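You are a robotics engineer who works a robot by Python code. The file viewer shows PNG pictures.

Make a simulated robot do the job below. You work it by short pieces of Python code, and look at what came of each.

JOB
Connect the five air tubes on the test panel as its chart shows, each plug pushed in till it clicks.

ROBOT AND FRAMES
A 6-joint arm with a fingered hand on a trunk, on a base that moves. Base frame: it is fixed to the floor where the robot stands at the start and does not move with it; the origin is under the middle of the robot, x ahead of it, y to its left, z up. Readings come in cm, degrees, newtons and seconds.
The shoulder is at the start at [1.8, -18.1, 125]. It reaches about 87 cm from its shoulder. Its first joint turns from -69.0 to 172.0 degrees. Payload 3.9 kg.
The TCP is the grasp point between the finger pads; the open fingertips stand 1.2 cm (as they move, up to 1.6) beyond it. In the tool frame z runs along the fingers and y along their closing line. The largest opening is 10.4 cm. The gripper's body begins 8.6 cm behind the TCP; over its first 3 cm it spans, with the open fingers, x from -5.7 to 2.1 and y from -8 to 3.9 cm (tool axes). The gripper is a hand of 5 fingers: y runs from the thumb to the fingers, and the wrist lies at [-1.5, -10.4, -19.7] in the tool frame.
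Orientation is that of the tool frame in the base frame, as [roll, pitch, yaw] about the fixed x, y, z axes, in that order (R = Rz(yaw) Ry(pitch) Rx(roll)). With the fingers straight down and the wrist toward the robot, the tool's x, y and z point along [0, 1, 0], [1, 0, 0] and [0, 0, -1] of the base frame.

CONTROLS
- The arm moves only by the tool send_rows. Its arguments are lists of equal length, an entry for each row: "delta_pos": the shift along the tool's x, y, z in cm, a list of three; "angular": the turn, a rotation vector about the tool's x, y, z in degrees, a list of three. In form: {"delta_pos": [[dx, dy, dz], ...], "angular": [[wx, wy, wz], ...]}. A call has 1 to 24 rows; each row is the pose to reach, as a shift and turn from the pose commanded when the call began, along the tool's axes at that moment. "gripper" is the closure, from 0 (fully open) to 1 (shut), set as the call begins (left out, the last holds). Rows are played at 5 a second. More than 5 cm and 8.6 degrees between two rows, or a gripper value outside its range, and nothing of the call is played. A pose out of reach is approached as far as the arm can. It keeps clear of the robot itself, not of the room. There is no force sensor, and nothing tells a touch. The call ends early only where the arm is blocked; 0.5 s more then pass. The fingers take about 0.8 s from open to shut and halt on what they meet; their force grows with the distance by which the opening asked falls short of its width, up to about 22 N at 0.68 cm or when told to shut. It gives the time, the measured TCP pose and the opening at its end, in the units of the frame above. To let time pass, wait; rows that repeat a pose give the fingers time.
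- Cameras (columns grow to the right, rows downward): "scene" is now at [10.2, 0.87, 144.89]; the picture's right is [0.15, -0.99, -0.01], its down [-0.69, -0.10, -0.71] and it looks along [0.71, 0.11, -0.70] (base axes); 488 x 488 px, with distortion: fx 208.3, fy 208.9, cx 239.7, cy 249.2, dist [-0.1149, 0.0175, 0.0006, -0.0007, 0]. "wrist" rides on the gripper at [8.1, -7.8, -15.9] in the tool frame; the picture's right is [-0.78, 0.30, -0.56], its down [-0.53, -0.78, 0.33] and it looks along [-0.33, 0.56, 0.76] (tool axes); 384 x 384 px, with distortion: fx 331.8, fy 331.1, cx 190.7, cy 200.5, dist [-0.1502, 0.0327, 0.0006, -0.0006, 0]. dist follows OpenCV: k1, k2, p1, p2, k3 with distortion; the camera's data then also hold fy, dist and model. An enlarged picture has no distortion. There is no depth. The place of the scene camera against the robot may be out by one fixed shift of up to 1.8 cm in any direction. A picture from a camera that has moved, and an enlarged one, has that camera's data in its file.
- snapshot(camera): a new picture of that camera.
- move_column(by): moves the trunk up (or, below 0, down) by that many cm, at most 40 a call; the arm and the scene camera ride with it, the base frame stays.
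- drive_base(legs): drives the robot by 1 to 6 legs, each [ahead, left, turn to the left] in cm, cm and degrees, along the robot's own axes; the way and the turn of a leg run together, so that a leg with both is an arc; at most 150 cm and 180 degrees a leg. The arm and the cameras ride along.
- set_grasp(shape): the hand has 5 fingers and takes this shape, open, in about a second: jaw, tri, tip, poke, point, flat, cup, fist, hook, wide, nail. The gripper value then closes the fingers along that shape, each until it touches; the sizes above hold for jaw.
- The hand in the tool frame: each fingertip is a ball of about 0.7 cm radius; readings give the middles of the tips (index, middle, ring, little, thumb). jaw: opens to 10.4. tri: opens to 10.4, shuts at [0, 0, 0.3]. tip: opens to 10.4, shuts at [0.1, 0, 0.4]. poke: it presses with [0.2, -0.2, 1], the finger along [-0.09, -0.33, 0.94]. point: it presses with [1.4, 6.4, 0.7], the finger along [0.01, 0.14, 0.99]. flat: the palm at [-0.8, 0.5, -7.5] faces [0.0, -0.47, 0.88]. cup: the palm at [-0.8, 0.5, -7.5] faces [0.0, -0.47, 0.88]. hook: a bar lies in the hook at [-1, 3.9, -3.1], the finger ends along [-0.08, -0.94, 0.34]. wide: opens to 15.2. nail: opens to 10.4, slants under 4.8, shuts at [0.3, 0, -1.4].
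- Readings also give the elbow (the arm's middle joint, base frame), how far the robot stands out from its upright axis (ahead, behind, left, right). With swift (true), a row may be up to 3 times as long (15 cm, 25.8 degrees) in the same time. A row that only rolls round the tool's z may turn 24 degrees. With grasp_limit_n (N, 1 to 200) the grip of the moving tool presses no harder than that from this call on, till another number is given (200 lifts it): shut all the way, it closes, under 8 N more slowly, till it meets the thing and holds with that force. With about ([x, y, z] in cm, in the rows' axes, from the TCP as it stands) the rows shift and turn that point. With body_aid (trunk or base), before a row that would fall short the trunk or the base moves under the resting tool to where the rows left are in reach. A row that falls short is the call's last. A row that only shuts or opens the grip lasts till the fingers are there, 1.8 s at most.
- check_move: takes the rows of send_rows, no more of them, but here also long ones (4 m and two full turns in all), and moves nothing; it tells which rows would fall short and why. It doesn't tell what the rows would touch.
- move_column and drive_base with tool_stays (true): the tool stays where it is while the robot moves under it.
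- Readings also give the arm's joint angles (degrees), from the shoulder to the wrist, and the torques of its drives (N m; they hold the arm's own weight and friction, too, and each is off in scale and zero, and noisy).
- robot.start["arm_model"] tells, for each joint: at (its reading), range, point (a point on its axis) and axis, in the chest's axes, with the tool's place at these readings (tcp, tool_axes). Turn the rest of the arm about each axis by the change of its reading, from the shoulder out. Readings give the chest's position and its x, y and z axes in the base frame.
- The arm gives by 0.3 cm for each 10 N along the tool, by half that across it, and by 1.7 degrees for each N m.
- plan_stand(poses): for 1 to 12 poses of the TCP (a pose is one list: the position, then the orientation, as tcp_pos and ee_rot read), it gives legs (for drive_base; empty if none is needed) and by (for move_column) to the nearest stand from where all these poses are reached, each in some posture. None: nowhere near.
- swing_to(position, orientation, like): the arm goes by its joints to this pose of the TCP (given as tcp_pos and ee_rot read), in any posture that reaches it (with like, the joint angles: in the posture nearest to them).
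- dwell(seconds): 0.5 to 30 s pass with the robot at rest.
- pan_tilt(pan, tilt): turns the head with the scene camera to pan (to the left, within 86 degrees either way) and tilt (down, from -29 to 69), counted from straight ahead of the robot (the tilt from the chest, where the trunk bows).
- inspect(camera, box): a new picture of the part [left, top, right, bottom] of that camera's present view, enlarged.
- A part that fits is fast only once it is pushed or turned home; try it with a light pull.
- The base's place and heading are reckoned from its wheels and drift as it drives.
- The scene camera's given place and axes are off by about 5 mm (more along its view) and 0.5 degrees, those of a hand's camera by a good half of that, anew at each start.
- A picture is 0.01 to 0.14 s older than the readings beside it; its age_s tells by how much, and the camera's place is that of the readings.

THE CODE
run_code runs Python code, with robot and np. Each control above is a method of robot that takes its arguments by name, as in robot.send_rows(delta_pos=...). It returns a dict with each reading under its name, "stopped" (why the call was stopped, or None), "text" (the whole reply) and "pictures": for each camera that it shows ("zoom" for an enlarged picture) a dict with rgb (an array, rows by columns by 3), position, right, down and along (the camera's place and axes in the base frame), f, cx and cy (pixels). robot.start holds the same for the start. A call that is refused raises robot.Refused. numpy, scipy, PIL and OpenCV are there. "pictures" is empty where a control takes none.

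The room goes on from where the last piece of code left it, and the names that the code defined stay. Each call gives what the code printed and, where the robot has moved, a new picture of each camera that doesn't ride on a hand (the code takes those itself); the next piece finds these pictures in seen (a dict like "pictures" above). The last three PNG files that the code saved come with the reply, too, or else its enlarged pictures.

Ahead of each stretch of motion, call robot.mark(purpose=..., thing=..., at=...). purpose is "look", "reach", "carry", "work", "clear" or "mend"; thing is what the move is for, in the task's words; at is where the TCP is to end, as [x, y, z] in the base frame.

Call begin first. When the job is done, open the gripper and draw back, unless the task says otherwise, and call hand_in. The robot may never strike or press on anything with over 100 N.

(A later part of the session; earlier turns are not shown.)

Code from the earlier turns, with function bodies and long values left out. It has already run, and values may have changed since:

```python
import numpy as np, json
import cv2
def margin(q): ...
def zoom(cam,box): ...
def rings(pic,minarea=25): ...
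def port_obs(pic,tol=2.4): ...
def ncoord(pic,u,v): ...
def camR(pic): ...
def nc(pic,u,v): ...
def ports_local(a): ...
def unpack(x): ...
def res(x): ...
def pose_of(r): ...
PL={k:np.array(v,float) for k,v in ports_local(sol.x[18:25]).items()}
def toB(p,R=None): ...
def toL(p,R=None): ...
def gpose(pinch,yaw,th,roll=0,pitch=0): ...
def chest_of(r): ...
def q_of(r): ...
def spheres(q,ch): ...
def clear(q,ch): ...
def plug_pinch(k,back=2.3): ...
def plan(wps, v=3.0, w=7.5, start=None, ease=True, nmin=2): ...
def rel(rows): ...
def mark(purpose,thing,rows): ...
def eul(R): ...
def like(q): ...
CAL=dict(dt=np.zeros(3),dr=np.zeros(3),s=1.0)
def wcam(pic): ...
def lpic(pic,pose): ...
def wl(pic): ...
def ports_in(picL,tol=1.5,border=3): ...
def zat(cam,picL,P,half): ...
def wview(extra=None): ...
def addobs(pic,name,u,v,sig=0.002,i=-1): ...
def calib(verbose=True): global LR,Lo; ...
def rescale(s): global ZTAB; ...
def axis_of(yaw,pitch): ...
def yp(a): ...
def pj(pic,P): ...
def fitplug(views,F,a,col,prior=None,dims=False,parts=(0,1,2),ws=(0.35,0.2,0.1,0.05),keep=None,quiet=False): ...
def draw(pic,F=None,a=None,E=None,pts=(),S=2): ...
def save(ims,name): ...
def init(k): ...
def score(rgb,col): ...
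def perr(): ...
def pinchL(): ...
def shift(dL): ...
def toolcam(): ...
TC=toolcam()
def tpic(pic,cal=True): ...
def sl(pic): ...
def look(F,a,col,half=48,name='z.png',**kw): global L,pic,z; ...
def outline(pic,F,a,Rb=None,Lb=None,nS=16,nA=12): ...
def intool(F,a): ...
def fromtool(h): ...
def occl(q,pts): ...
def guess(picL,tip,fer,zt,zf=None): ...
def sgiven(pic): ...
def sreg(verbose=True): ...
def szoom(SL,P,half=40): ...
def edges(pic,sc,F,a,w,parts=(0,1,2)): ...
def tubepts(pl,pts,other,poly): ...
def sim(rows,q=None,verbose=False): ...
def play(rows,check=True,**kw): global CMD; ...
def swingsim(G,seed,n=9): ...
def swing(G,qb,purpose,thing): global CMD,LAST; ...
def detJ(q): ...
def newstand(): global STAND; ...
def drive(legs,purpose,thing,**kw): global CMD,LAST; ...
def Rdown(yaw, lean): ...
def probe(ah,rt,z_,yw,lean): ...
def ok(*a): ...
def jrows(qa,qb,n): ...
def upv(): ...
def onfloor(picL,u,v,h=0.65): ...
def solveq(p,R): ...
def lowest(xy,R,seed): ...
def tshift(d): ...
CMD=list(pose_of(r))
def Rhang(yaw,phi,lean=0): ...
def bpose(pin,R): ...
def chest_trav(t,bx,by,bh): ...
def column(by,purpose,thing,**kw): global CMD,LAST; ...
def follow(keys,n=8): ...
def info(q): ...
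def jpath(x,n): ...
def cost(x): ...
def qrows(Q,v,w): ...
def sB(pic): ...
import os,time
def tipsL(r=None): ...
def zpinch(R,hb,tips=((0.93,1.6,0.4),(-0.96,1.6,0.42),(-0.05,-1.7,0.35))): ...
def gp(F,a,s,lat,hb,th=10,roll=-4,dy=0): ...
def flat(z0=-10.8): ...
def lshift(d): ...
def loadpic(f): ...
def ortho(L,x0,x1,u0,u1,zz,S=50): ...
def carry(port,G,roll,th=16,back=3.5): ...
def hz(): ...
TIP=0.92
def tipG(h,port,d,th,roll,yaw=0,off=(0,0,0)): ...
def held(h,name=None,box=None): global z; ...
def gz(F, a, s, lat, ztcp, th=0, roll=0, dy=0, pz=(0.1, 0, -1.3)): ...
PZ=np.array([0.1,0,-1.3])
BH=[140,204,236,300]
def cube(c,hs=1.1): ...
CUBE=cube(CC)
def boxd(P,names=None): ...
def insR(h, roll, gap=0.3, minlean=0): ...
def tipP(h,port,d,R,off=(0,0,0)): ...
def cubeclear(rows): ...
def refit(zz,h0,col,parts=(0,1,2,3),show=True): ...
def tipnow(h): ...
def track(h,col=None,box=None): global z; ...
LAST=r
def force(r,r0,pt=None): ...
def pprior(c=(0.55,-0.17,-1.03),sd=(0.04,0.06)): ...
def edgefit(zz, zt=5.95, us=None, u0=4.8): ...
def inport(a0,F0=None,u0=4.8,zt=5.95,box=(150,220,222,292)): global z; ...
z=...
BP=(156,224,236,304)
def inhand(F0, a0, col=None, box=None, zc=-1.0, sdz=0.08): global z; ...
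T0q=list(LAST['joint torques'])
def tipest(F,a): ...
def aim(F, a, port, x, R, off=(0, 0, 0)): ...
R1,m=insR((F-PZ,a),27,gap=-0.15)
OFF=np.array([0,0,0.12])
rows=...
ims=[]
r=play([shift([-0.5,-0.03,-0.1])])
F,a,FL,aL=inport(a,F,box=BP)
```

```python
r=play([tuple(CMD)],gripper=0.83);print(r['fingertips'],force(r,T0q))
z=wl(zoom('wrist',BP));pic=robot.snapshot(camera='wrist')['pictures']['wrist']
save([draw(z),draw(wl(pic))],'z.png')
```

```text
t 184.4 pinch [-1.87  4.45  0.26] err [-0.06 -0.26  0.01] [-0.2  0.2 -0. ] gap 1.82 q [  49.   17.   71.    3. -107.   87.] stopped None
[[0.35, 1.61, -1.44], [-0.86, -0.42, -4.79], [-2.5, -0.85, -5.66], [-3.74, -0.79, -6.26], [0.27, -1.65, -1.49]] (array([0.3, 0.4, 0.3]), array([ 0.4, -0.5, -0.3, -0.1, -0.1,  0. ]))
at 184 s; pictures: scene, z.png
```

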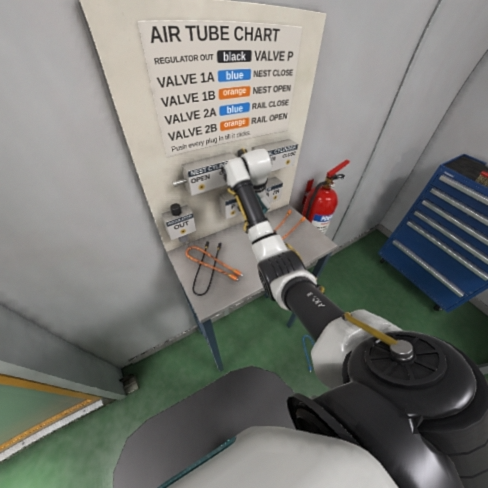

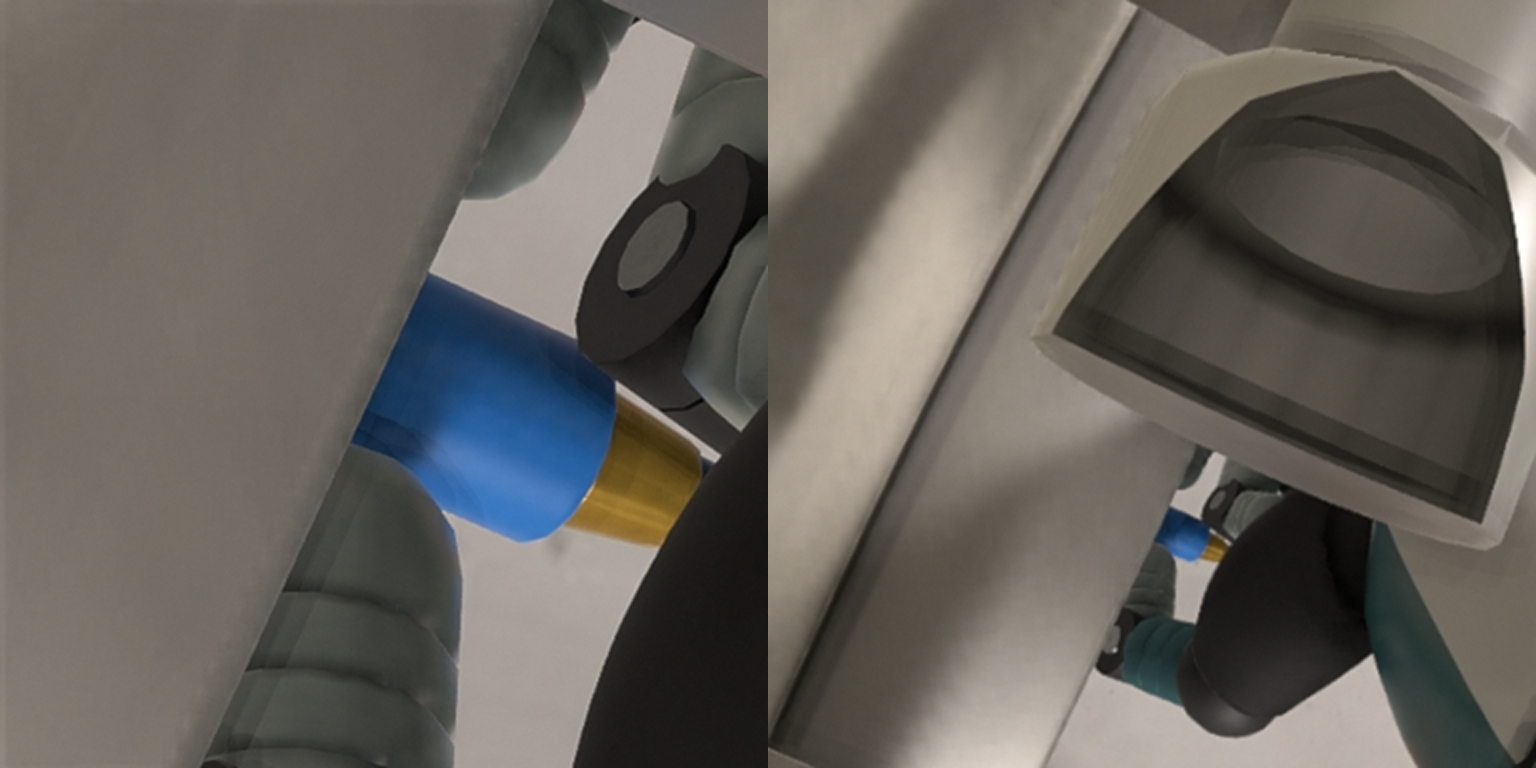

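```python
def seated(port,col=None,zt=None,box=None,x0=-0.5,edge=True):
    # plug sitting in a port by itself
    global z
    P_=PL[port];zt=zt or P_[2]+5.95
    if box is None:
        Lw=wl(robot.snapshot(camera='wrist')['pictures']['wrist']);z=wl(zat('wrist',Lw,P_+[-1.7,0,0],48))
    else: z=wl(zoom('wrist',box))
    dx=0;keep=None
    U=pj(z,np.array([[0,P_[1]-1,zt],[0,P_[1]+1,zt]]));n_=np.array([U[1,1]-U[0,1],U[0,0]-U[1,0]]);n_/=np.linalg.norm(n_)
    if edge and z['position'][0]>0.3:
        dx=edgefit(z,zt,u0=P_[1]);z['position']=z['position']+[dx,0,0];U=pj(z,np.array([[0,P_[1]-1,zt],[0,P_[1]+1,zt]]));keep=lambda vi,q:(q[2]-U[0])@n_>4
    best=None
    for x_ in (x0,x0+0.45):
        pr=lambda F,a:np.r_[((F+0.7*a)-P_)[1:]/[0.15,0.08],a[1:]/0.15]
        F_,a_=fitplug([z],P_+[x_,0,0],np.array([1.,0,0.03]),col or held.col,prior=pr,parts=(0,1,2,3),ws=(0.3,0.15,0.08,0.04),keep=keep,quiet=True)
        E=fitplug.E[0];O=[pj(z,o) for o in outline(z,F_,a_)];n=sum(abs((O[i][j]-m)@nn)<1.0 for i,j,m,nn in E)
        if best is None or n>best[0]: best=(n,F_,a_,E)
    n,F_,a_,E=best;print('seated',port,'dx %.2f'%dx,'F',(F_-P_).round(2),'yaw,pitch',np.round(yp(a_),1),'n',n,'cam',z['position'].round(1));z['im']=draw(z,F_,a_,E);return F_,a_
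FS,aS=seated('1A',box=BP);save([z['im']],'z.png')
p,R=toL(*CMD);print((p+CUBE@R.T).round(1))
```

```text
seated 1A dx 0.02 F [-0.66 -0.01 -0.13] yaw,pitch [ 0.1 12. ] n 23 cam [ 3.3  3.8 18.4]
[[ 4.7  3.7 20.1]
 [ 4.3  3.4 18. ]
 [ 3.7  5.7 20.1]
 [ 3.4  5.4 17.9]
 [ 2.7  2.7 20.6]
 [ 2.4  2.5 18.4]
 [ 1.7  4.7 20.5]
 [ 1.4  4.5 18.3]]
at 184 s; pictures: z.png
```

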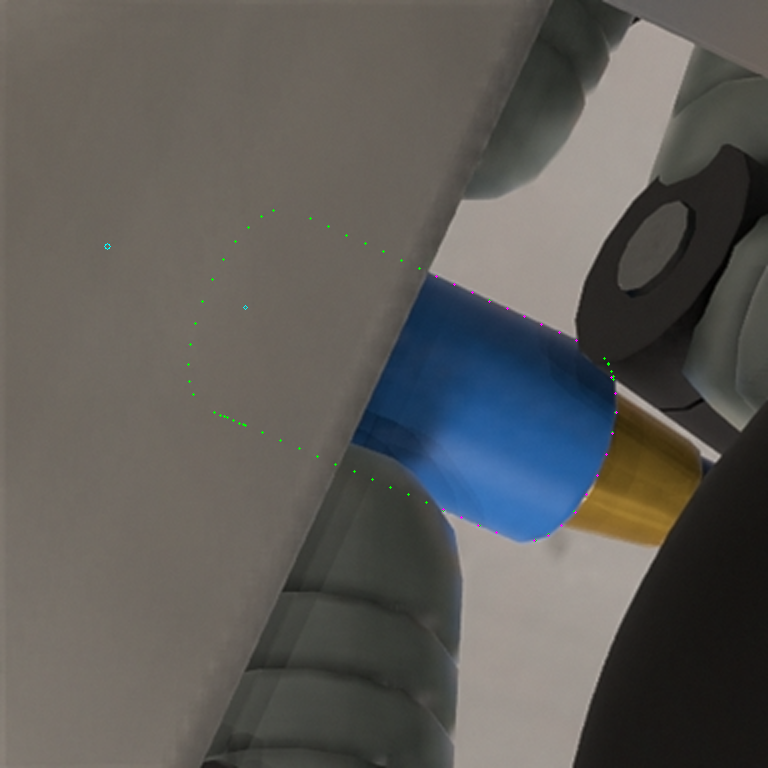

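```python
def toolest(zz):
    T_=tpic(zz) if False else None
    Rt=camR(zz)@cv2.Rodrigues(CAL['dr'])[0].T@TC[1].T;pt=zz['position']-Rt@(TC[0]+TC[1]@CAL['dt']);return pt,Rt
pt,Rt=toolest(z);fer=FS-2.9*aS+[0,0,0.15];PF=np.array([0.33,-0.12,-1.1])
d=fer-(pt+Rt@PF);print(d)
rows=[shift([d[0]*0.3,d[1]*0.6,d[2]*0.2]),shift([d[0]*0.7,d[1],d[2]*0.6]),shift(d)];mark('work','blue air tube plug into VALVE 1A',rows);r=play(rows,gripper=0.78)
FS,aS=seated('1A',box=BH);zA=z['im'];pt,Rt=toolest(z);print('ferrule in tool',Rt.T@(FS-2.9*aS-pt),r['fingertips'])
save([zA],'z.png')
```

```text
[-2.021  0.181 -0.96 ]
t 185.5 pinch [-3.89  4.66 -0.68] err [-0.06 -0.24  0.03] [-0.2  0.2 -0. ] gap 2.33 q [  44.   18.   78.    5. -109.   88.] stopped None
seated 1A dx -0.04 F [-0.78 -0.01 -0.17] yaw,pitch [ 0.3 12.9] n 44 cam [ 1.1  3.9 17.3]
ferrule in tool [ 0.409 -0.087 -0.928] [[0.37, 1.95, -1.36], [-0.82, -0.39, -4.71], [-2.51, -0.72, -5.48], [-3.53, -0.75, -6.1], [0.3, -1.89, -1.43]]
at 186 s; pictures: scene, z.png
```

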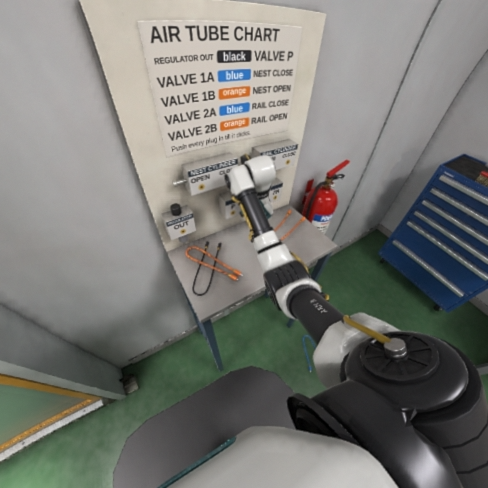

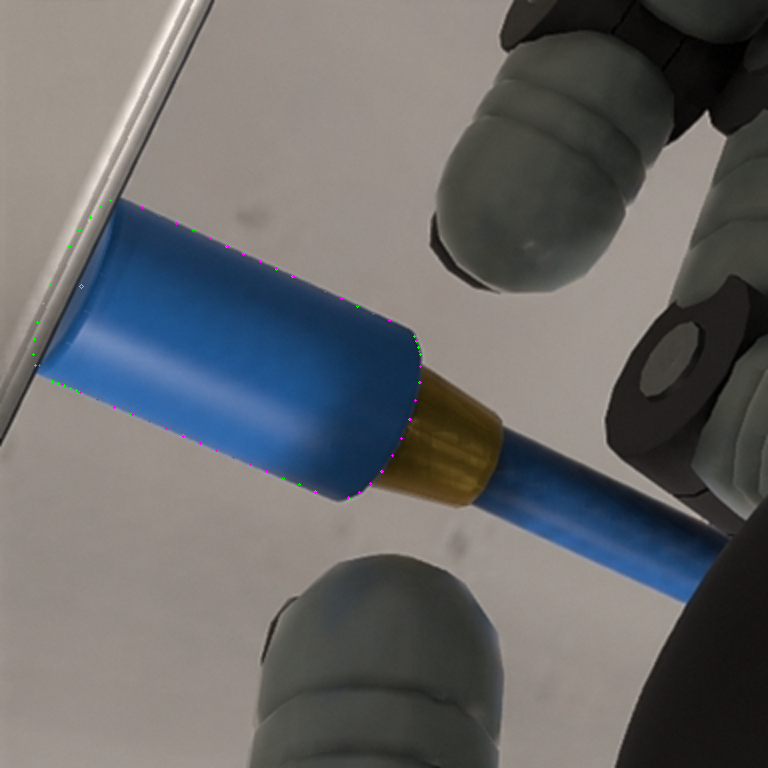

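```python
T0q=list(LAST['joint torques']);ims=[]
r=play([shift([0,0,-0.1])]*2,gripper=1.0,grasp_limit_n=15);print(r['fingertips'])
r=play([shift([0.05,0,0.4]),shift([0.15,0,0.85])]);print(r['fingertips'],force(r,T0q,PZ+[0.2,0,0.2]));FS,aS=seated('1A',box=BH,x0=-0.65);ims.append(z['im'])
r=play([shift([0.3,0,0]),shift([0.6,0,0])]);print(r['fingertips'],force(r,T0q,PZ+[0.2,0,0.2]));FS,aS=seated('1A',box=BH,x0=-0.6);ims.append(z['im'])
save(ims,'z.png')
```

```text
t 186.4 pinch [-3.88  4.78 -0.8 ] err [-0.05 -0.12  0.01] [-0.2  0.2 -0. ] gap 0.64 q [  44.   18.   77.    5. -108.   88.] stopped None
[[0.38, 0.83, -1.28], [-0.82, -0.39, -4.71], [-2.51, -0.72, -5.48], [-3.53, -0.75, -6.1], [0.15, -1.33, -1.49]]
t 187.5 pinch [-3.8   4.68 -0.08] err [-0.12 -0.21 -0.12] [-0.2  0.4 -0. ] gap 0.29 q [  45.   18.   77.    5. -110.   88.] stopped None
[[0.48, 0.76, -1.34], [-0.76, -0.41, -5.52], [-2.46, -0.71, -6.3], [-3.64, -0.86, -6.84], [0.24, -1.09, -1.59]] (array([4.5, 0.6, 2.7]), array([-0.4,  0.1,  0.3, -0. ,  0.1, -0.1]))
seated 1A dx 0.01 F [-0.65 -0.12  0.03] yaw,pitch [5.3 0.1] n 44 cam [ 1.2  3.8 17.9]
t 188.4 pinch [-3.74  4.44 -0.03] err [-0.66 -0.46 -0.07] [-0.3  0.4 -0.4] gap 0.15 q [  45.   18.   76.    5. -109.   88.] stopped None
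[[0.37, 0.7, -1.27], [-0.82, -0.33, -5.84], [-2.45, -0.48, -6.48], [-3.73, -0.58, -6.99], [0.21, -1.06, -1.56]] (array([13.1,  1.5,  3.2]), array([-0.1, -0.2,  0. , -0.1,  0. , -0.1]))
seated 1A dx 0.12 F [-0.64 -0.16  0.07] yaw,pitch [ 8.4 -2.3] n 39 cam [ 1.4  3.6 18. ]
at 189 s; pictures: scene, z.png
```

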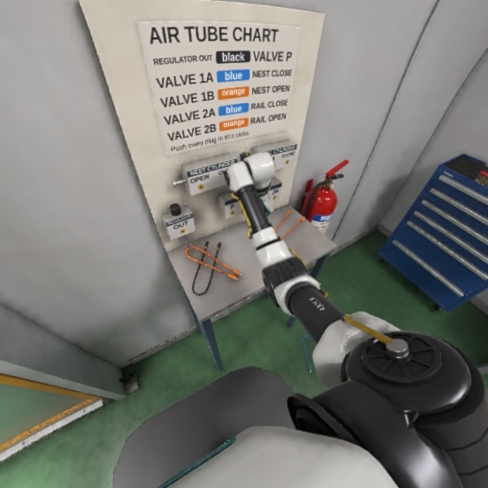

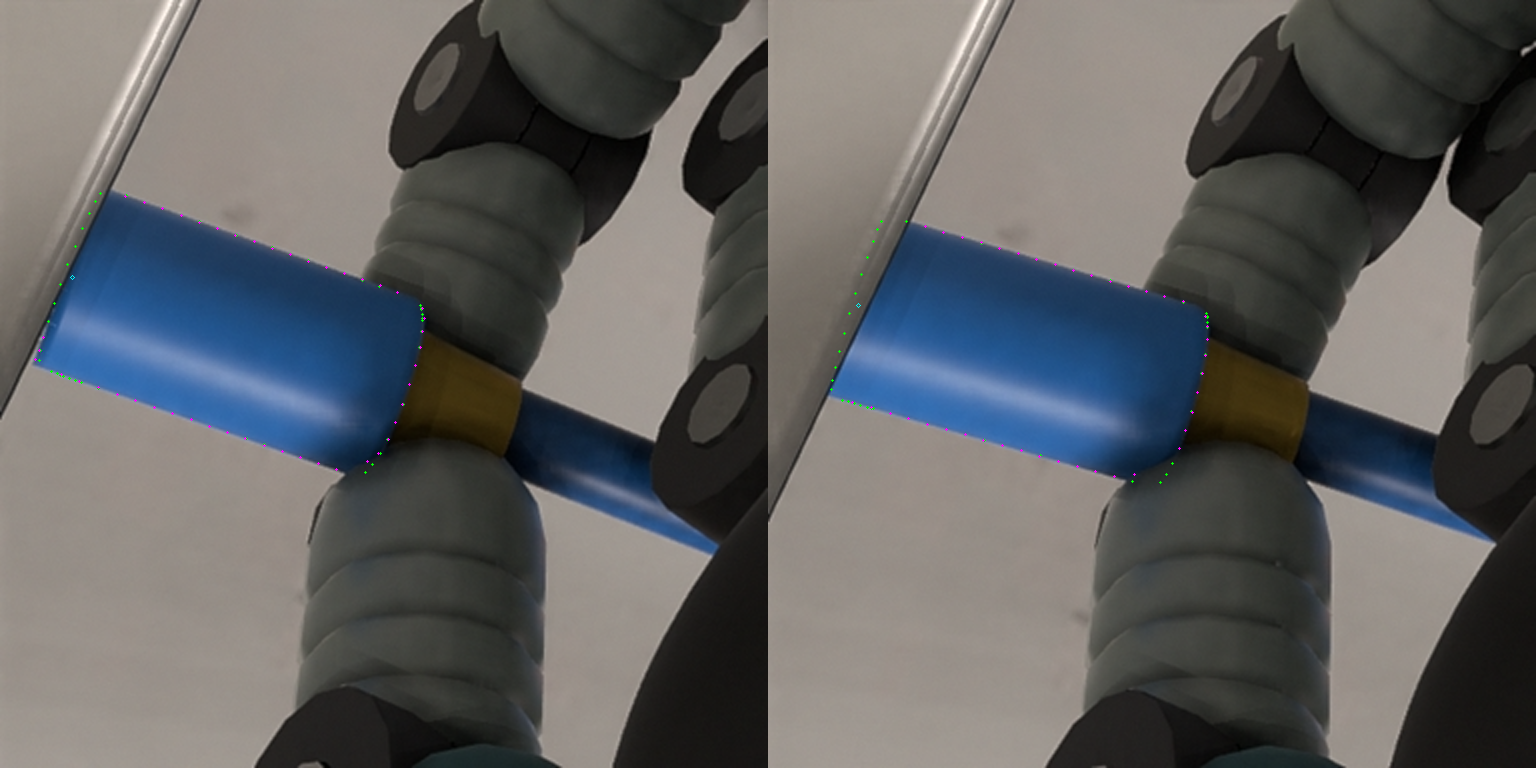

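```python
def rep(x0=-0.6,port='1A'):
    global FS,aS
    print('  tips',[LAST['fingertips'][i] for i in(0,4)],'force',force(LAST,T0q,PZ+[0.2,0,0.2])[0]);FS,aS=seated(port,box=BH,x0=x0);pt,Rt=toolest(z);print('  ferrule in tool',(Rt.T@(FS-2.7*aS-pt)).round(2));ims.append(z['im'])
pt,Rt=toolest(z);print('  ferrule in tool',(Rt.T@(FS-2.7*aS-pt)).round(2))
ims=[]
r=play([shift([0.0,0.25,-0.05]),shift([0.1,0.5,-0.1])],grasp_limit_n=22);rep()
if FS[0]<-0.3:
    r=play([shift([0.25,0.03,0]),shift([0.5,0.06,0])]);rep()
save(ims,'z.png')
```

```text
ferrule in tool [ 0.49  0.04 -1.27]
t 189.3 pinch [-3.67  5.05 -0.21] err [-0.69 -0.35 -0.15] [-0.3  0.6 -0.5] gap 0.16 q [  45.   17.   76.    4. -109.   88.] stopped None
  tips [[0.37, 0.7, -1.27], [0.21, -0.73, -1.75]] force [15.   2.8  4.1]
seated 1A dx 0.15 F [-0.57 -0.    0.05] yaw,pitch [ 5.6 -1.2] n 37 cam [ 1.5  4.2 17.8]
  ferrule in tool [ 0.56  0.24 -1.6 ]
t 190.0 pinch [-3.57  4.96 -0.36] err [-1.08 -0.49 -0.29] [ 0.   0.3 -0.7] gap 0.12 q [  46.   17.   75.    4. -109.   89.] stopped None
  tips [[0.37, 0.7, -1.27], [0.16, -0.55, -1.93]] force [22.8  2.5  4.9]
seated 1A dx 0.11 F [-0.54 -0.16 -0.1 ] yaw,pitch [6.8 0.8] n 37 cam [ 1.6  4.  17.6]
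  ferrule in tool [ 0.51  0.38 -1.58]
at 190 s; pictures: scene, z.png
```

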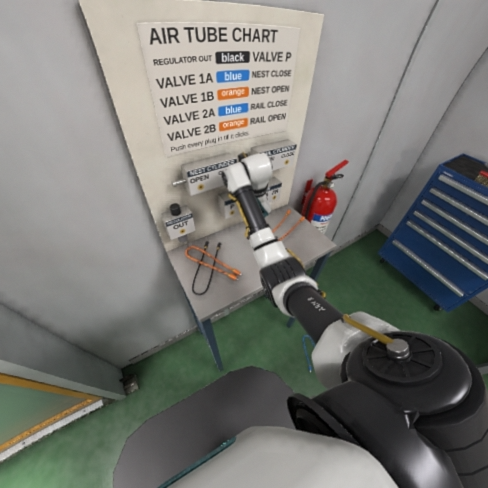

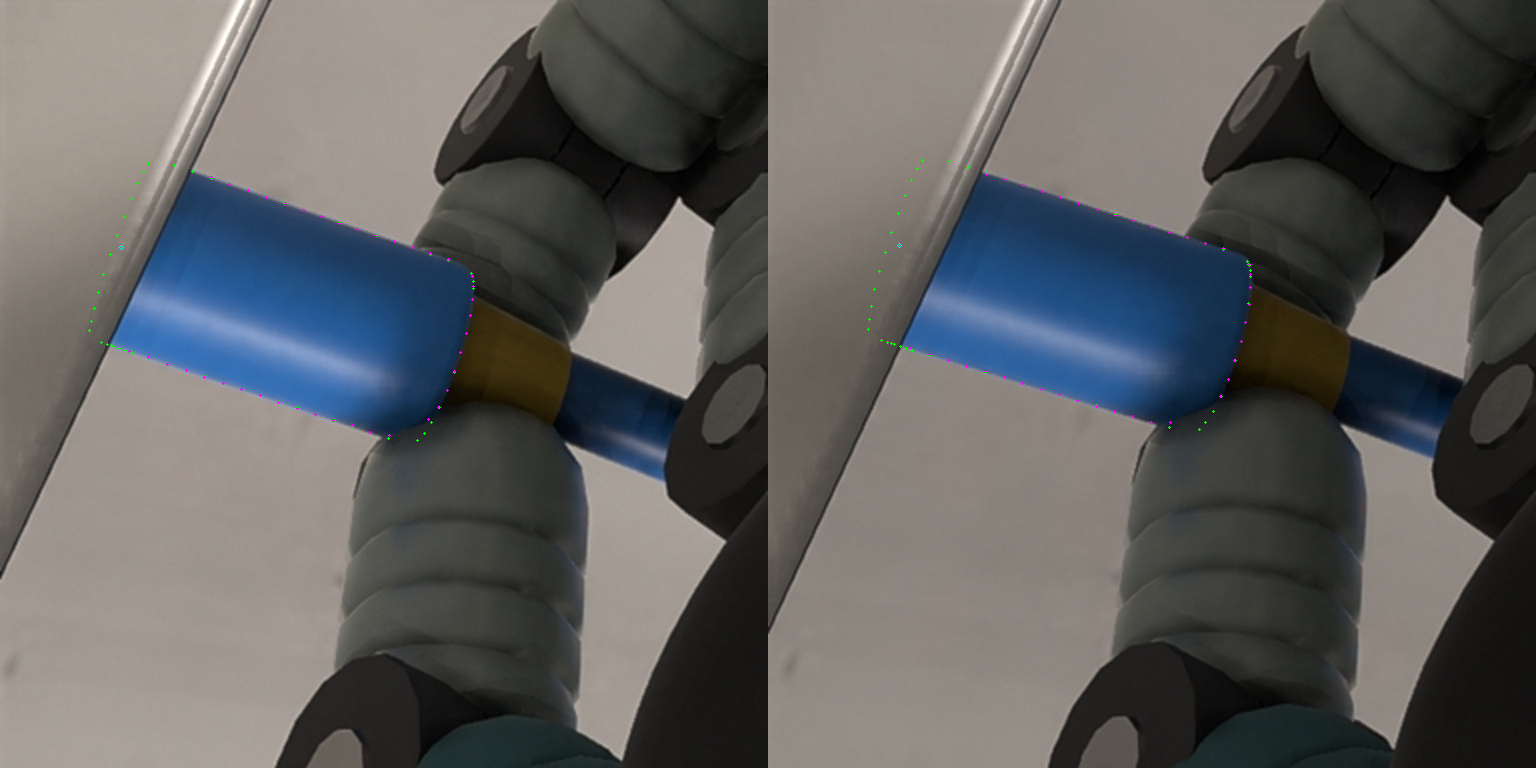

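```python
ims=[]
r=play([shift([-0.4,0.05,-0.05]),shift([-0.8,0.2,-0.12])],grasp_limit_n=12);rep()
yw,pt_=yp(aS)
r=play([shift([0,3.0*np.sin(np.radians(yw)),3.0*np.sin(np.radians(pt_))])]);rep()
save(ims,'z.png')
```

```text
t 190.9 pinch [-3.64  5.42 -0.48] err [-0.35 -0.23 -0.29] [-0.   0.2 -0.3] gap 0.0 q [  44.   17.   77.    4. -109.   89.] stopped None
  tips [[0.43, 0.37, -1.4], [0.38, -0.58, -1.72]] force [8.5 0.1 4.3]
seated 1A dx 0.16 F [-0.39 -0.09  0.1 ] yaw,pitch [ 1.5 -1.8] n 39 cam [ 1.5  4.5 17.5]
  ferrule in tool [ 0.69  0.31 -1.98]
t 191.5 pinch [-3.62  5.45 -0.52] err [-0.34 -0.27 -0.24] [ 0.2  0.2 -0.3] gap 0.0 q [  45.   17.   77.    4. -109.   89.] stopped None
  tips [[0.53, 0.3, -1.36], [0.25, -0.58, -1.58]] force [ 8.3 -0.1  3.5]
seated 1A dx 0.15 F [-0.39 -0.07  0.11] yaw,pitch [ 1.2 -1.9] n 38 cam [ 1.5  4.5 17.5]
  ferrule in tool [ 0.69  0.29 -2.03]
at 192 s; pictures: scene, z.png
```

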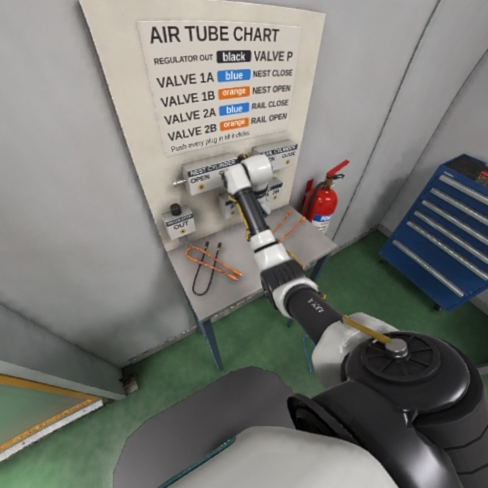

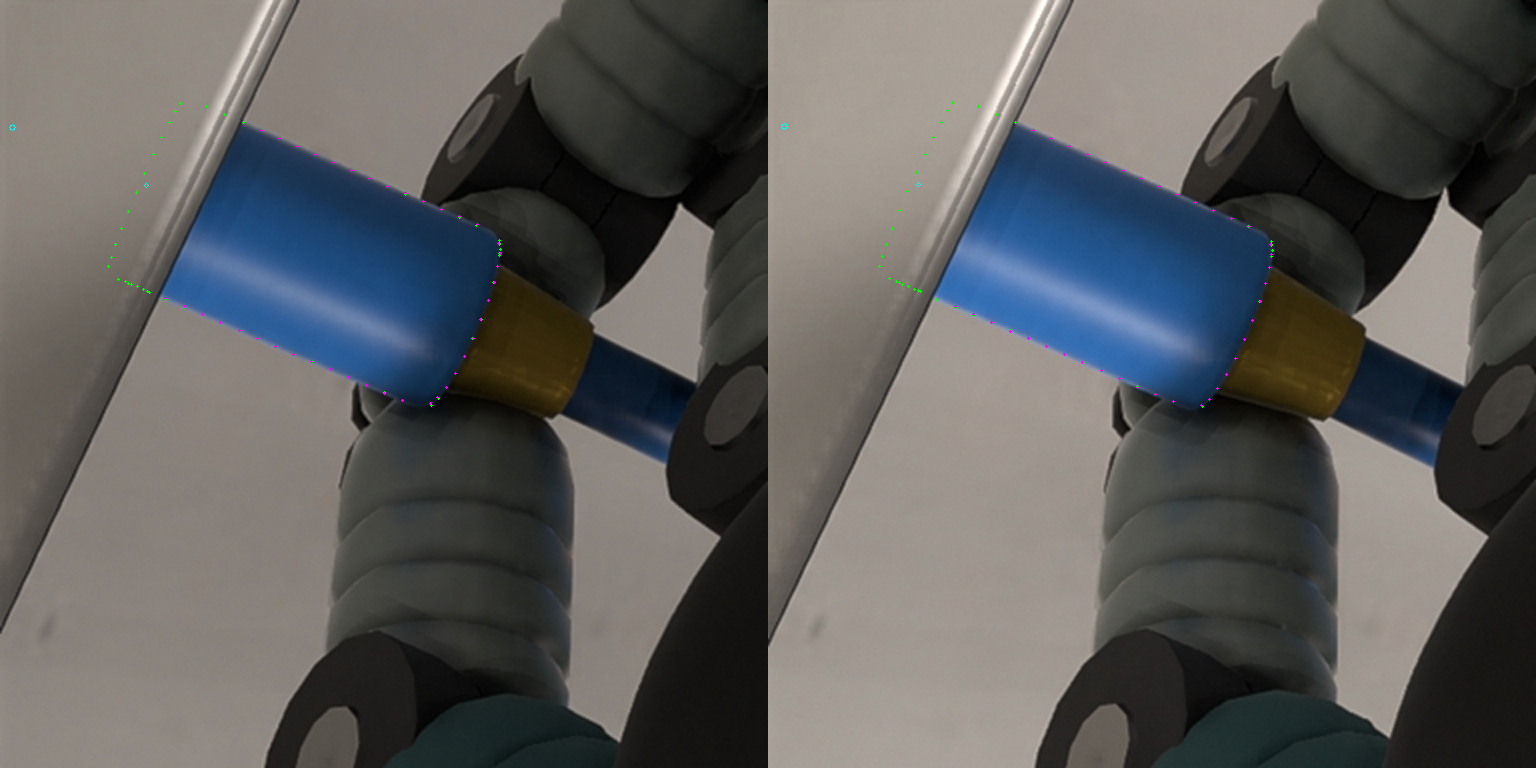

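```python
ims=[]
r=play([shift([0.2,0.03,-0.05]),shift([0.4,0.08,-0.08])]);rep(-0.35)
yw,pt_=yp(aS)
if FS[0]<-0.12:
    r=play([shift([0.15,0.04*yw,0.04*pt_]),shift([0.3,0.05*yw,0.05*pt_])]);rep(FS[0])
save(ims,'z.png')
```

```text
t 192.4 pinch [-3.09  5.58 -0.4 ] err [-0.2  -0.22 -0.04] [ 0.2  0.2 -0.2] gap 0.0 q [  45.   16.   75.    4. -108.   89.] stopped None
  tips [[0.41, 0.14, -1.24], [0.25, -0.58, -1.58]] force [ 6.7 -1.   3.9]
seated 1A dx 0.11 F [-0.36 -0.1   0.09] yaw,pitch [ 1.4 -1.9] n 35 cam [ 2.   4.6 17.4]
  ferrule in tool [ 0.33  0.33 -2.27]
t 193.2 pinch [-2.86  5.72 -0.69] err [-0.27 -0.15 -0.24] [ 0.2 -0.  -0.2] gap 0.0 q [  46.   16.   75.    4. -108.   89.] stopped None
  tips [[0.51, 0.21, -1.28], [0.09, -0.62, -1.47]] force [ 6.6 -0.2  3.1]
seated 1A dx 0.18 F [-0.37  0.11  0.13] yaw,pitch [ 0.8 -1.2] n 34 cam [ 2.2  4.9 17.3]
  ferrule in tool [ 0.11  0.33 -2.35]
at 193 s; pictures: scene, z.png
```

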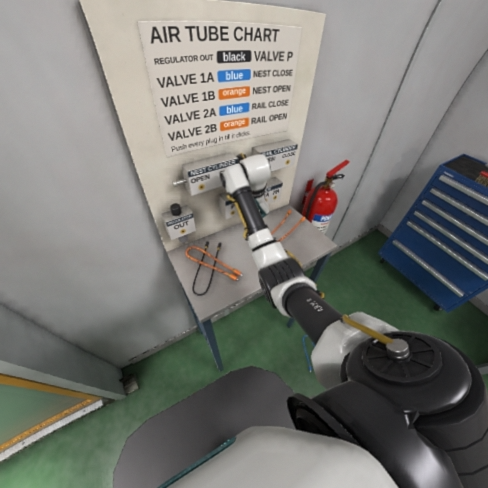

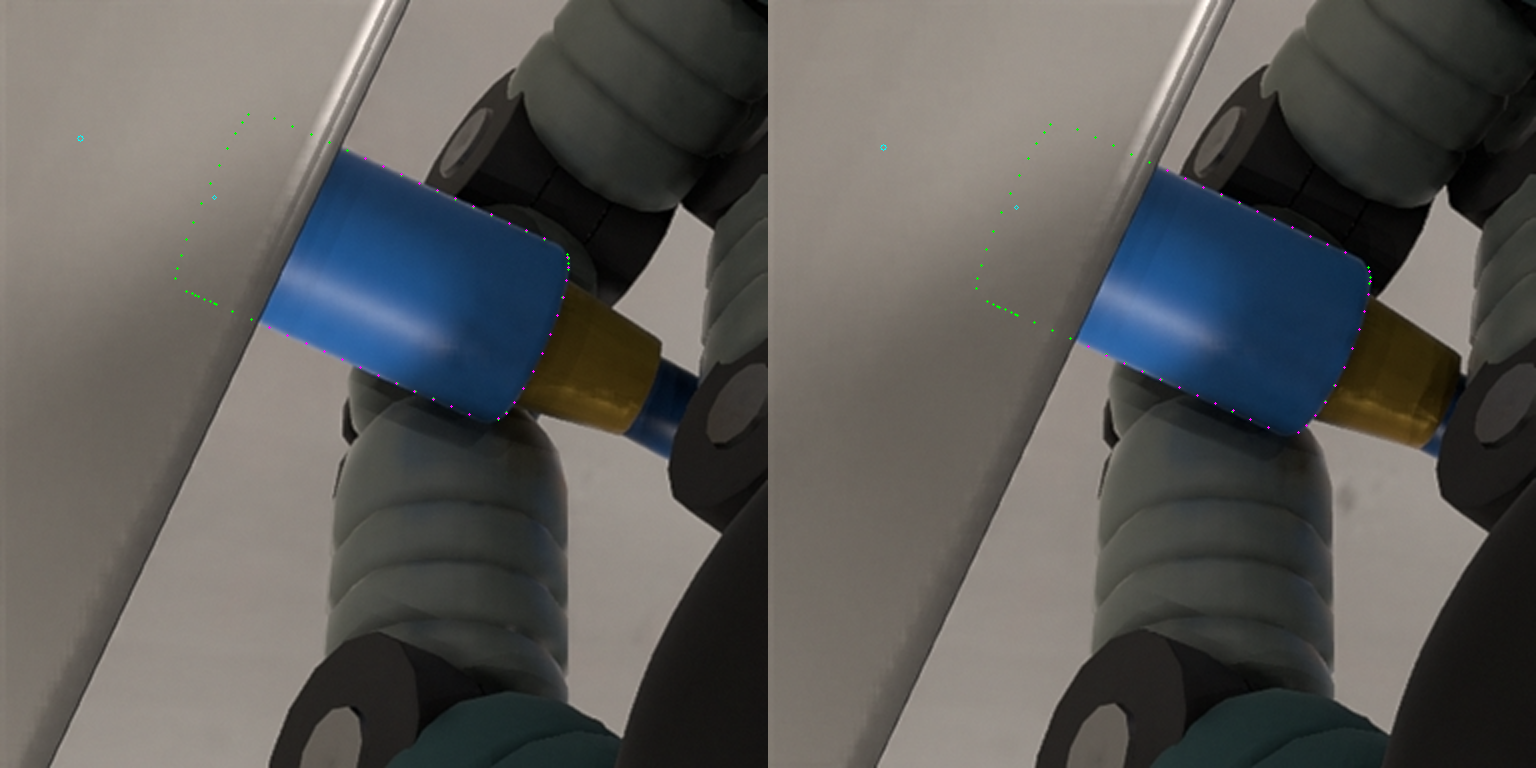

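```python
pt,Rt=toolest(z);PB=np.array([0.33,-0.05,-1.25])
d=(FS-1.8*aS+[0,0,0.15])-(pt+Rt@PB);print(d)
rows=[shift([-0.15,0,-0.1]),shift([-0.15,0,-0.1]),shift([0.3*d[0],0.6*d[1],0.5*d[2]]),shift(d-[0.2,0,0])];print(cubeclear(rows));r=play(rows,gripper=0.76)
FS,aS=seated('1A',box=BH,x0=-0.37);pt,Rt=toolest(z);print('plug in tool',Rt.T@(FS-1.8*aS-pt),Rt.T@aS,r['fingertips'],r['joint torques'])
save([z['im']],'z.png')
```

```text
[ 0.427 -0.793  0.864]
(0.6750521980518789, 'nest')
rows 4 clear (-0.3, 'cam', 'nest') margin 8 err 0.01 maxdq 1 q2max 17 q [  48.   17.   72.    4. -107.   88.] OK
t 194.4 pinch [-2.48  4.85  0.52] err [-0.11 -0.23  0.11] [ 0.1 -0.1  0. ] gap 2.56 q [  47.   17.   73.    4. -108.   88.] stopped None
seated 1A dx 0.01 F [-0.39 -0.01 -0.08] yaw,pitch [1.3 7.9] n 32 cam [ 2.5  4.  18.5]
plug in tool [ 0.168  0.394 -0.47 ] [ 0.989 -0.096  0.116] [[0.21, 2.0, -1.46], [-0.95, -0.45, -4.68], [-2.49, -0.65, -5.45], [-3.7, -0.89, -6.15], [0.22, -2.02, -1.52]] [16.95, 3.97, -1.36, 6.11, -1.08, 0.23, -0.3]
at 194 s; pictures: scene, z.png
```

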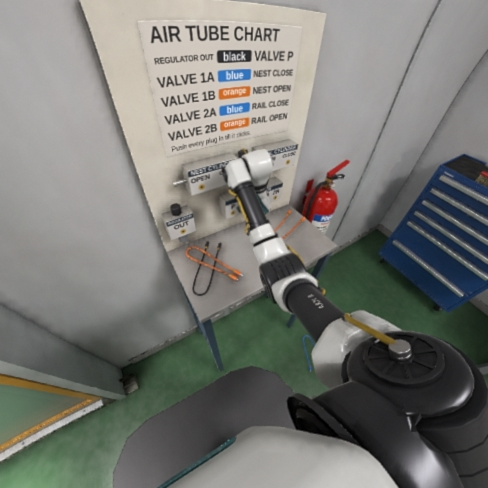

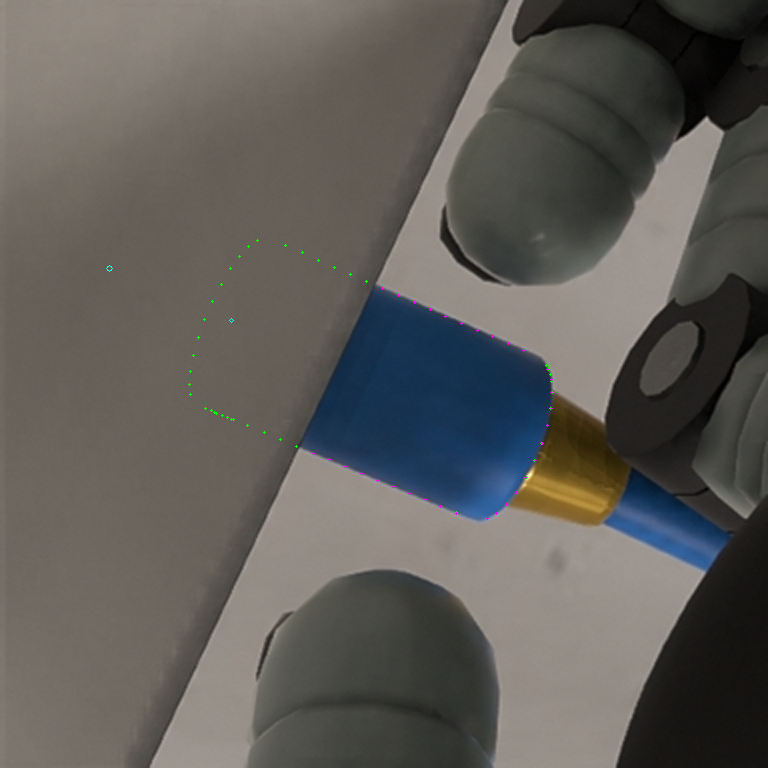

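```python
fs=sorted(f for f in os.listdir('pics') if f.endswith('_zoom.png'))[-16:]
for f in fs:
    zr=loadpic(f)
    if zr['rgb'].shape[0]!=384: continue
    zz=wl(zr);dx=edgefit(zz);zz['position']=zz['position']+[dx,0,0]
    U=pj(zz,np.array([[0,3.8,5.95],[0,5.8,5.95]]));n_=np.array([U[1,1]-U[0,1],U[0,0]-U[1,0]]);n_/=np.linalg.norm(n_);keep=lambda vi,q:(q[2]-U[0])@n_>4
    P_=PL['1A'];pr=lambda F,a:np.r_[((F+0.7*a)-P_)[1:]/[0.15,0.08],a[1:]/0.15]
    F_,a_=fitplug([zz],P_+[-0.5,0,0],np.array([1.,0,0.05]),'b',prior=pr,parts=(0,1,2,3),ws=(0.4,0.2,0.08,0.04),keep=keep,quiet=True)
    F_,a_=fitplug([zz],F_,a_,'b',parts=(0,1,2,3),ws=(0.05,0.04),keep=keep,quiet=True)
    m_=F_+a_*(0.2-F_[0])/a_[0]-P_;c_=F_-1.5*a_-P_
    print(f,len(fitplug.E[0]),'dx %.2f'%dx,'F',(F_-P_).round(2),'mid',c_.round(2),'mouth',m_.round(2),np.round(yp(a_),1))
```

```text
623_zoom.png 23 dx -0.02 F [-0.8   0.03 -0.11] mid [-2.28 -0.04 -0.36] mouth [0.2  0.08 0.05] [2.8 9.5]
625_zoom.png 23 dx 0.13 F [-0.75 -0.01  0.07] mid [-2.25 -0.06 -0.01] mouth [0.2  0.02 0.12] [1.9 3. ]
628_zoom.png 22 dx 0.02 F [-0.67 -0.13 -0.06] mid [-2.16 -0.22 -0.23] mouth [ 0.2  -0.08  0.04] [3.4 6.5]
630_zoom.png 22 dx 0.03 F [-0.63 -0.02  0.03] mid [-2.12 -0.05 -0.13] mouth [ 0.2  -0.    0.12] [1.1 6.4]
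633_zoom.png 24 dx 0.02 F [-0.66 -0.01 -0.09] mid [-2.12 -0.02 -0.42] mouth [ 0.2  -0.01  0.11] [ 0.1 12.9]
636_zoom.png 24 dx 0.02 F [-0.66 -0.01 -0.07] mid [-2.12 -0.02 -0.41] mouth [ 0.2  -0.01  0.12] [ 0.2 12.9]
638_zoom.png 45 dx -0.04 F [-0.78 -0.01 -0.17] mid [-2.24 -0.02 -0.51] mouth [ 0.2  -0.01  0.06] [ 0.3 13.1]
642_zoom.png 46 dx 0.01 F [-0.65 -0.12  0.03] mid [-2.14 -0.26  0.03] mouth [ 0.2  -0.04  0.03] [5.3 0.1]
644_zoom.png 40 dx 0.12 F [-0.64 -0.16  0.1 ] mid [-2.12 -0.37  0.14] mouth [ 0.2  -0.03  0.08] [ 8.4 -1.6]
647_zoom.png 39 dx 0.15 F [-0.56 -0.    0.07] mid [-2.06 -0.15  0.09] mouth [0.2  0.07 0.06] [ 5.5 -0.9]
649_zoom.png 38 dx 0.11 F [-0.55 -0.15 -0.15] mid [-2.04 -0.33 -0.15] mouth [ 0.2  -0.06 -0.15] [ 6.8 -0. ]
652_zoom.png 39 dx 0.16 F [-0.38 -0.09  0.15] mid [-1.88 -0.13  0.17] mouth [ 0.2  -0.07  0.14] [ 1.5 -0.8]
654_zoom.png 38 dx 0.15 F [-0.38 -0.07  0.16] mid [-1.88 -0.1   0.18] mouth [ 0.2  -0.06  0.14] [ 1.2 -1.1]
657_zoom.png 35 dx 0.11 F [-0.35 -0.1   0.14] mid [-1.85 -0.14  0.17] mouth [ 0.2  -0.09  0.13] [ 1.4 -1.2]
659_zoom.png 34 dx 0.18 F [-0.35  0.11  0.2 ] mid [-1.85  0.09  0.21] mouth [0.2  0.12 0.2 ] [ 0.8 -0.2]
662_zoom.png 32 dx 0.01 F [-0.39 -0.01 -0.06] mid [-1.87 -0.04 -0.28] mouth [0.2  0.   0.03] [1.2 8.5]
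at 194 s; pictures: none, as the robot has not moved
```

```python
pt,Rt=toolest(z);PB=np.array([0.25,-0.03,-1.2])
d=(FS-1.75*aS+[0,0,0.05])-(pt+Rt@PB);print(d)
rows=[shift(0.6*d),shift(d)];print(cubeclear(rows));r=play(rows)
FS,aS=seated('1A',box=BH,x0=-0.39);pt,Rt=toolest(z);print('plug in tool',Rt.T@(FS-1.75*aS-pt),r['joint torques']);T0q=list(r['joint torques']);ims=[z['im']]
r=play([tuple(CMD)]*2,gripper=1.0,grasp_limit_n=18);rep(-0.39)
save(ims,'z.png')
```

```text
[ 0.13  -0.038 -0.786]
(0.6668319305900785, 'rod1')
t 195.2 pinch [-2.22  4.76 -0.34] err [ 0.01 -0.28  0.03] [ 0.2 -0.  -0.1] gap 2.52 q [  47.   17.   72.    4. -107.   88.] stopped None
seated 1A dx 0.12 F [-0.4  -0.09 -0.1 ] yaw,pitch [1.2 8.1] n 29 cam [ 2.7  3.8 17.7]
plug in tool [ 0.196 -0.049 -1.176] [16.09, 4.25, -1.33, 6.31, -1.0, 0.27, -0.16]
t 197.1 pinch [-2.2   4.77 -0.31] err [ 0.03 -0.27  0.06] [ 0.  -0.1 -0.1] gap 0.62 q [  47.   17.   72.    4. -107.   88.] stopped None
  tips [[0.39, 0.89, -1.48], [0.13, -1.22, -1.59]] force [0.  0.5 0.8]
seated 1A dx 0.12 F [-0.39 -0.1  -0.05] yaw,pitch [2.1 6.5] n 20 cam [ 2.7  3.9 17.7]
  ferrule in tool [-0.73  0.07 -1.4 ]
at 197 s; pictures: scene, z.png
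```

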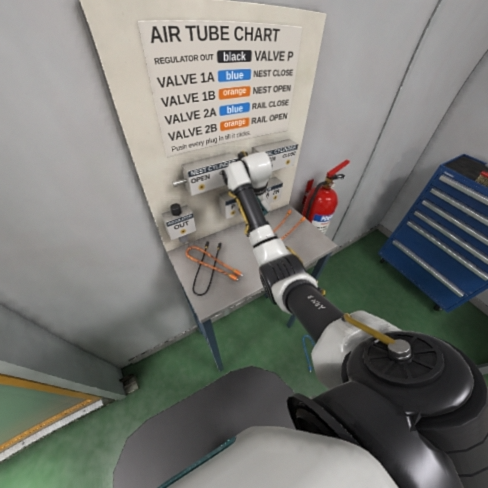

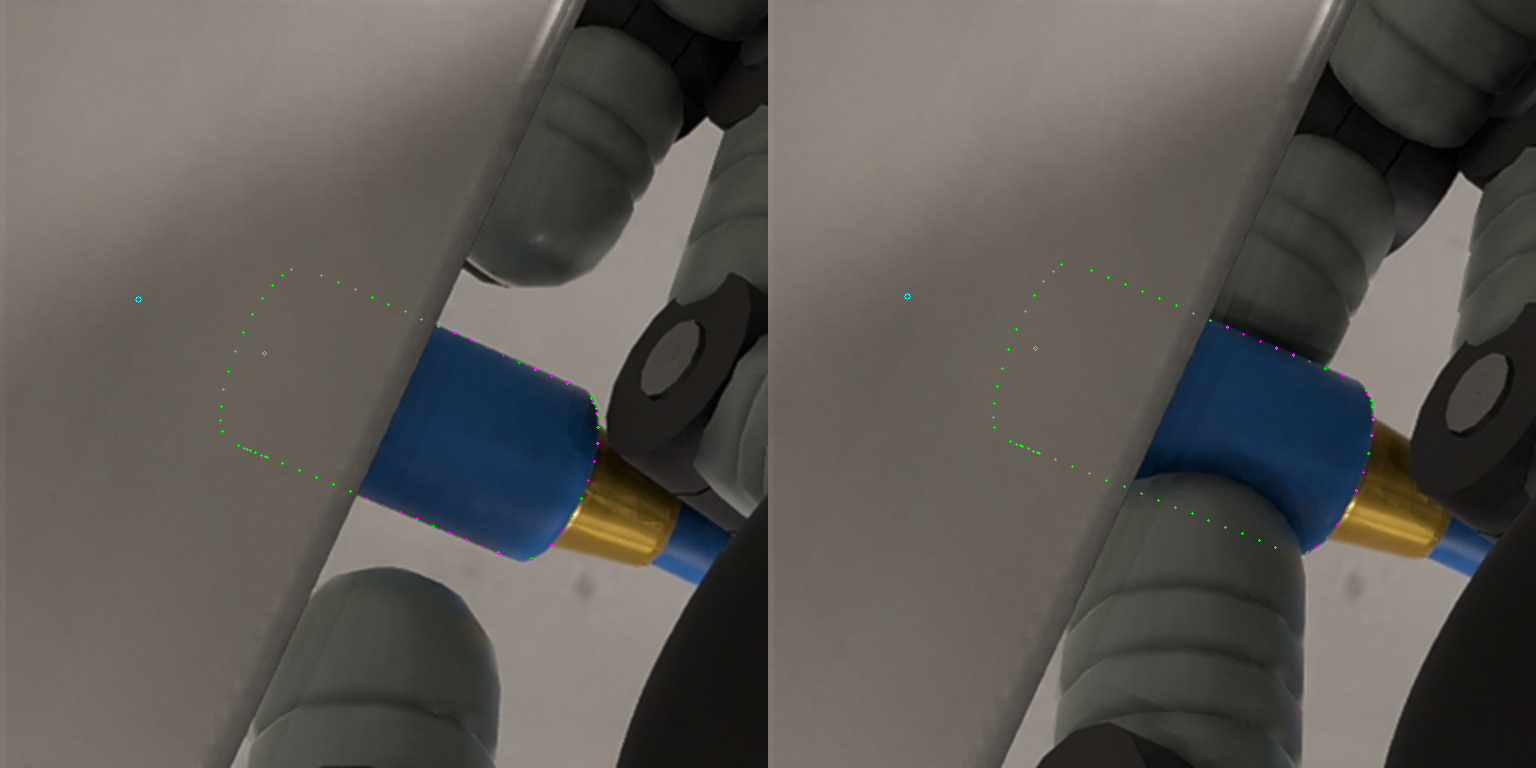

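```python
ims=[]
r=play([shift([0.15,0.08,0.12]),shift([0.5,0.15,0.15])]);rep(-0.35)
for k in range(2):
    yw,pt_=yp(aS)
    if FS[0]>-0.12: break
    r=play([shift([0.4,0.04+0.035*yw,0.035*(pt_-3.5)])]);rep(FS[0])
save([cv2.resize(i,None,fx=0.75,fy=0.75) for i in ims],'z.png')
```

```text
t 198.0 pinch [-2.11  4.8  -0.38] err [-0.38 -0.4  -0.16] [-0.1  0.1 -0.2] gap 0.62 q [  48.   16.   71.    3. -106.   88.] stopped None
  tips [[0.39, 0.89, -1.48], [0.13, -1.22, -1.59]] force [7.9 1.  1.2]
seated 1A dx 0.05 F [-0.38  0.   -0.04] yaw,pitch [1.8 5.9] n 20 cam [ 2.9  4.  17.8]
  ferrule in tool [-0.87  0.11 -1.37]
t 198.6 pinch [-1.92  4.83 -0.31] err [-0.59 -0.47 -0.17] [ 0.1  0.2 -0.2] gap 0.62 q [  48.   16.   70.    3. -106.   88.] stopped None
  tips [[0.39, 0.89, -1.48], [0.15, -1.2, -1.56]] force [8.7 3.7 4.2]
seated 1A dx 0.05 F [-0.15 -0.04 -0.06] yaw,pitch [1.4 6.6] n 17 cam [ 3.2  4.  17.6]
  ferrule in tool [-0.84  0.07 -1.48]
t 199.2 pinch [-1.71  4.93 -0.18] err [-0.78 -0.46 -0.15] [-0.   0.2 -0.5] gap 0.62 q [  49.   16.   69.    3. -106.   88.] stopped None
  tips [[0.29, 0.85, -1.32], [0.15, -1.2, -1.56]] force [13.9  3.2  4.7]
seated 1A dx -0.01 F [-0.14  0.03 -0.04] yaw,pitch [1.1 4.2] n 16 cam [ 3.4  4.  17.8]
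  ferrule in tool [-1.03  0.13 -1.45]
at 199 s; pictures: scene, z.png
```

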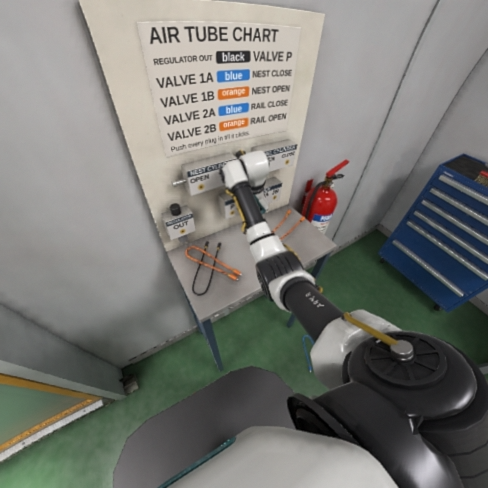

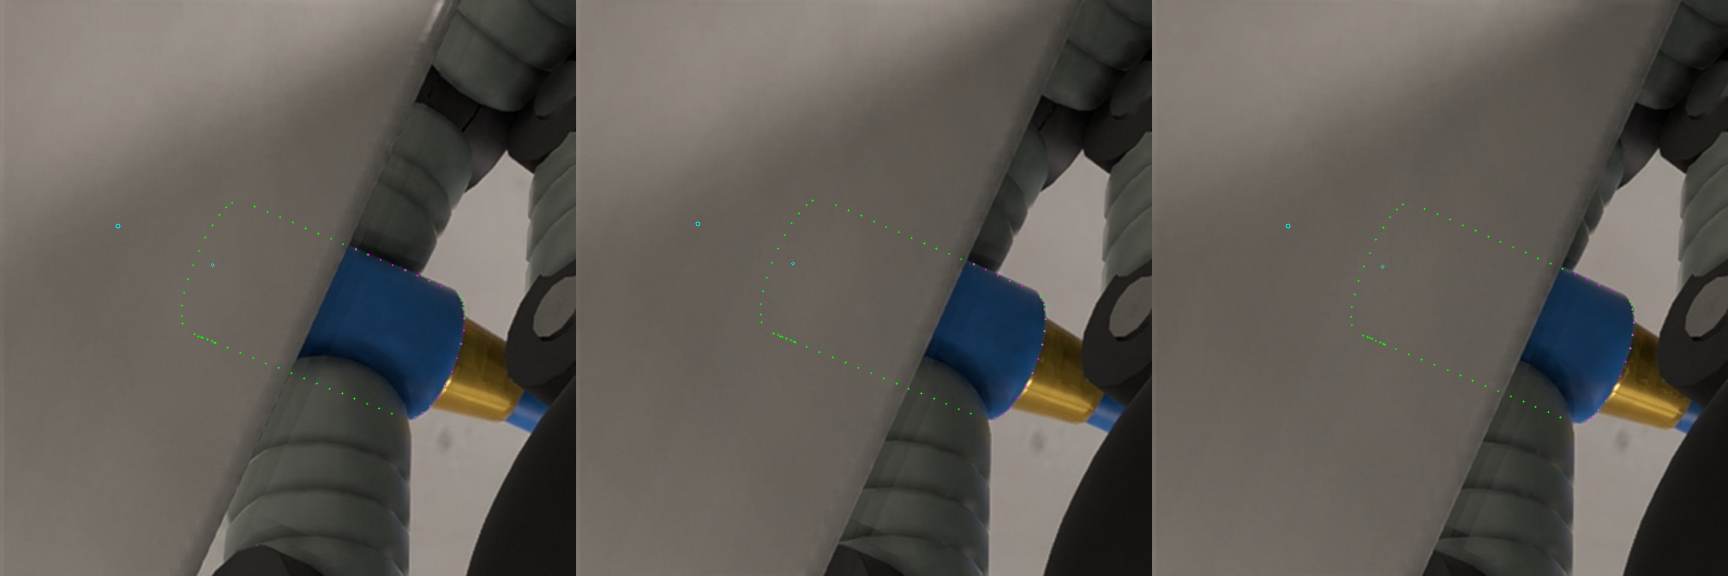

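```python
ims=[]
r=play([shift([-0.7,-0.2,-0.18]),shift([-1.45,-0.32,-0.22])]);rep(-0.15)
save(ims,'z.png')
```

```text
t 200.1 pinch [-1.99  4.98 -0.19] err [ 0.4  -0.08  0.06] [ 0.1 -0.3  0. ] gap 0.61 q [  47.   17.   73.    4. -107.   88.] stopped None
  tips [[0.42, 0.91, -1.26], [0.2, -1.22, -1.65]] force [-7.9  0.7  1.3]
seated 1A dx 0.02 F [-0.13  0.02 -0.04] yaw,pitch [-0.9  4.4] n 18 cam [ 2.9  4.1 17.7]
  ferrule in tool [-0.67 -0.   -1.47]
at 200 s; pictures: scene, z.png
```

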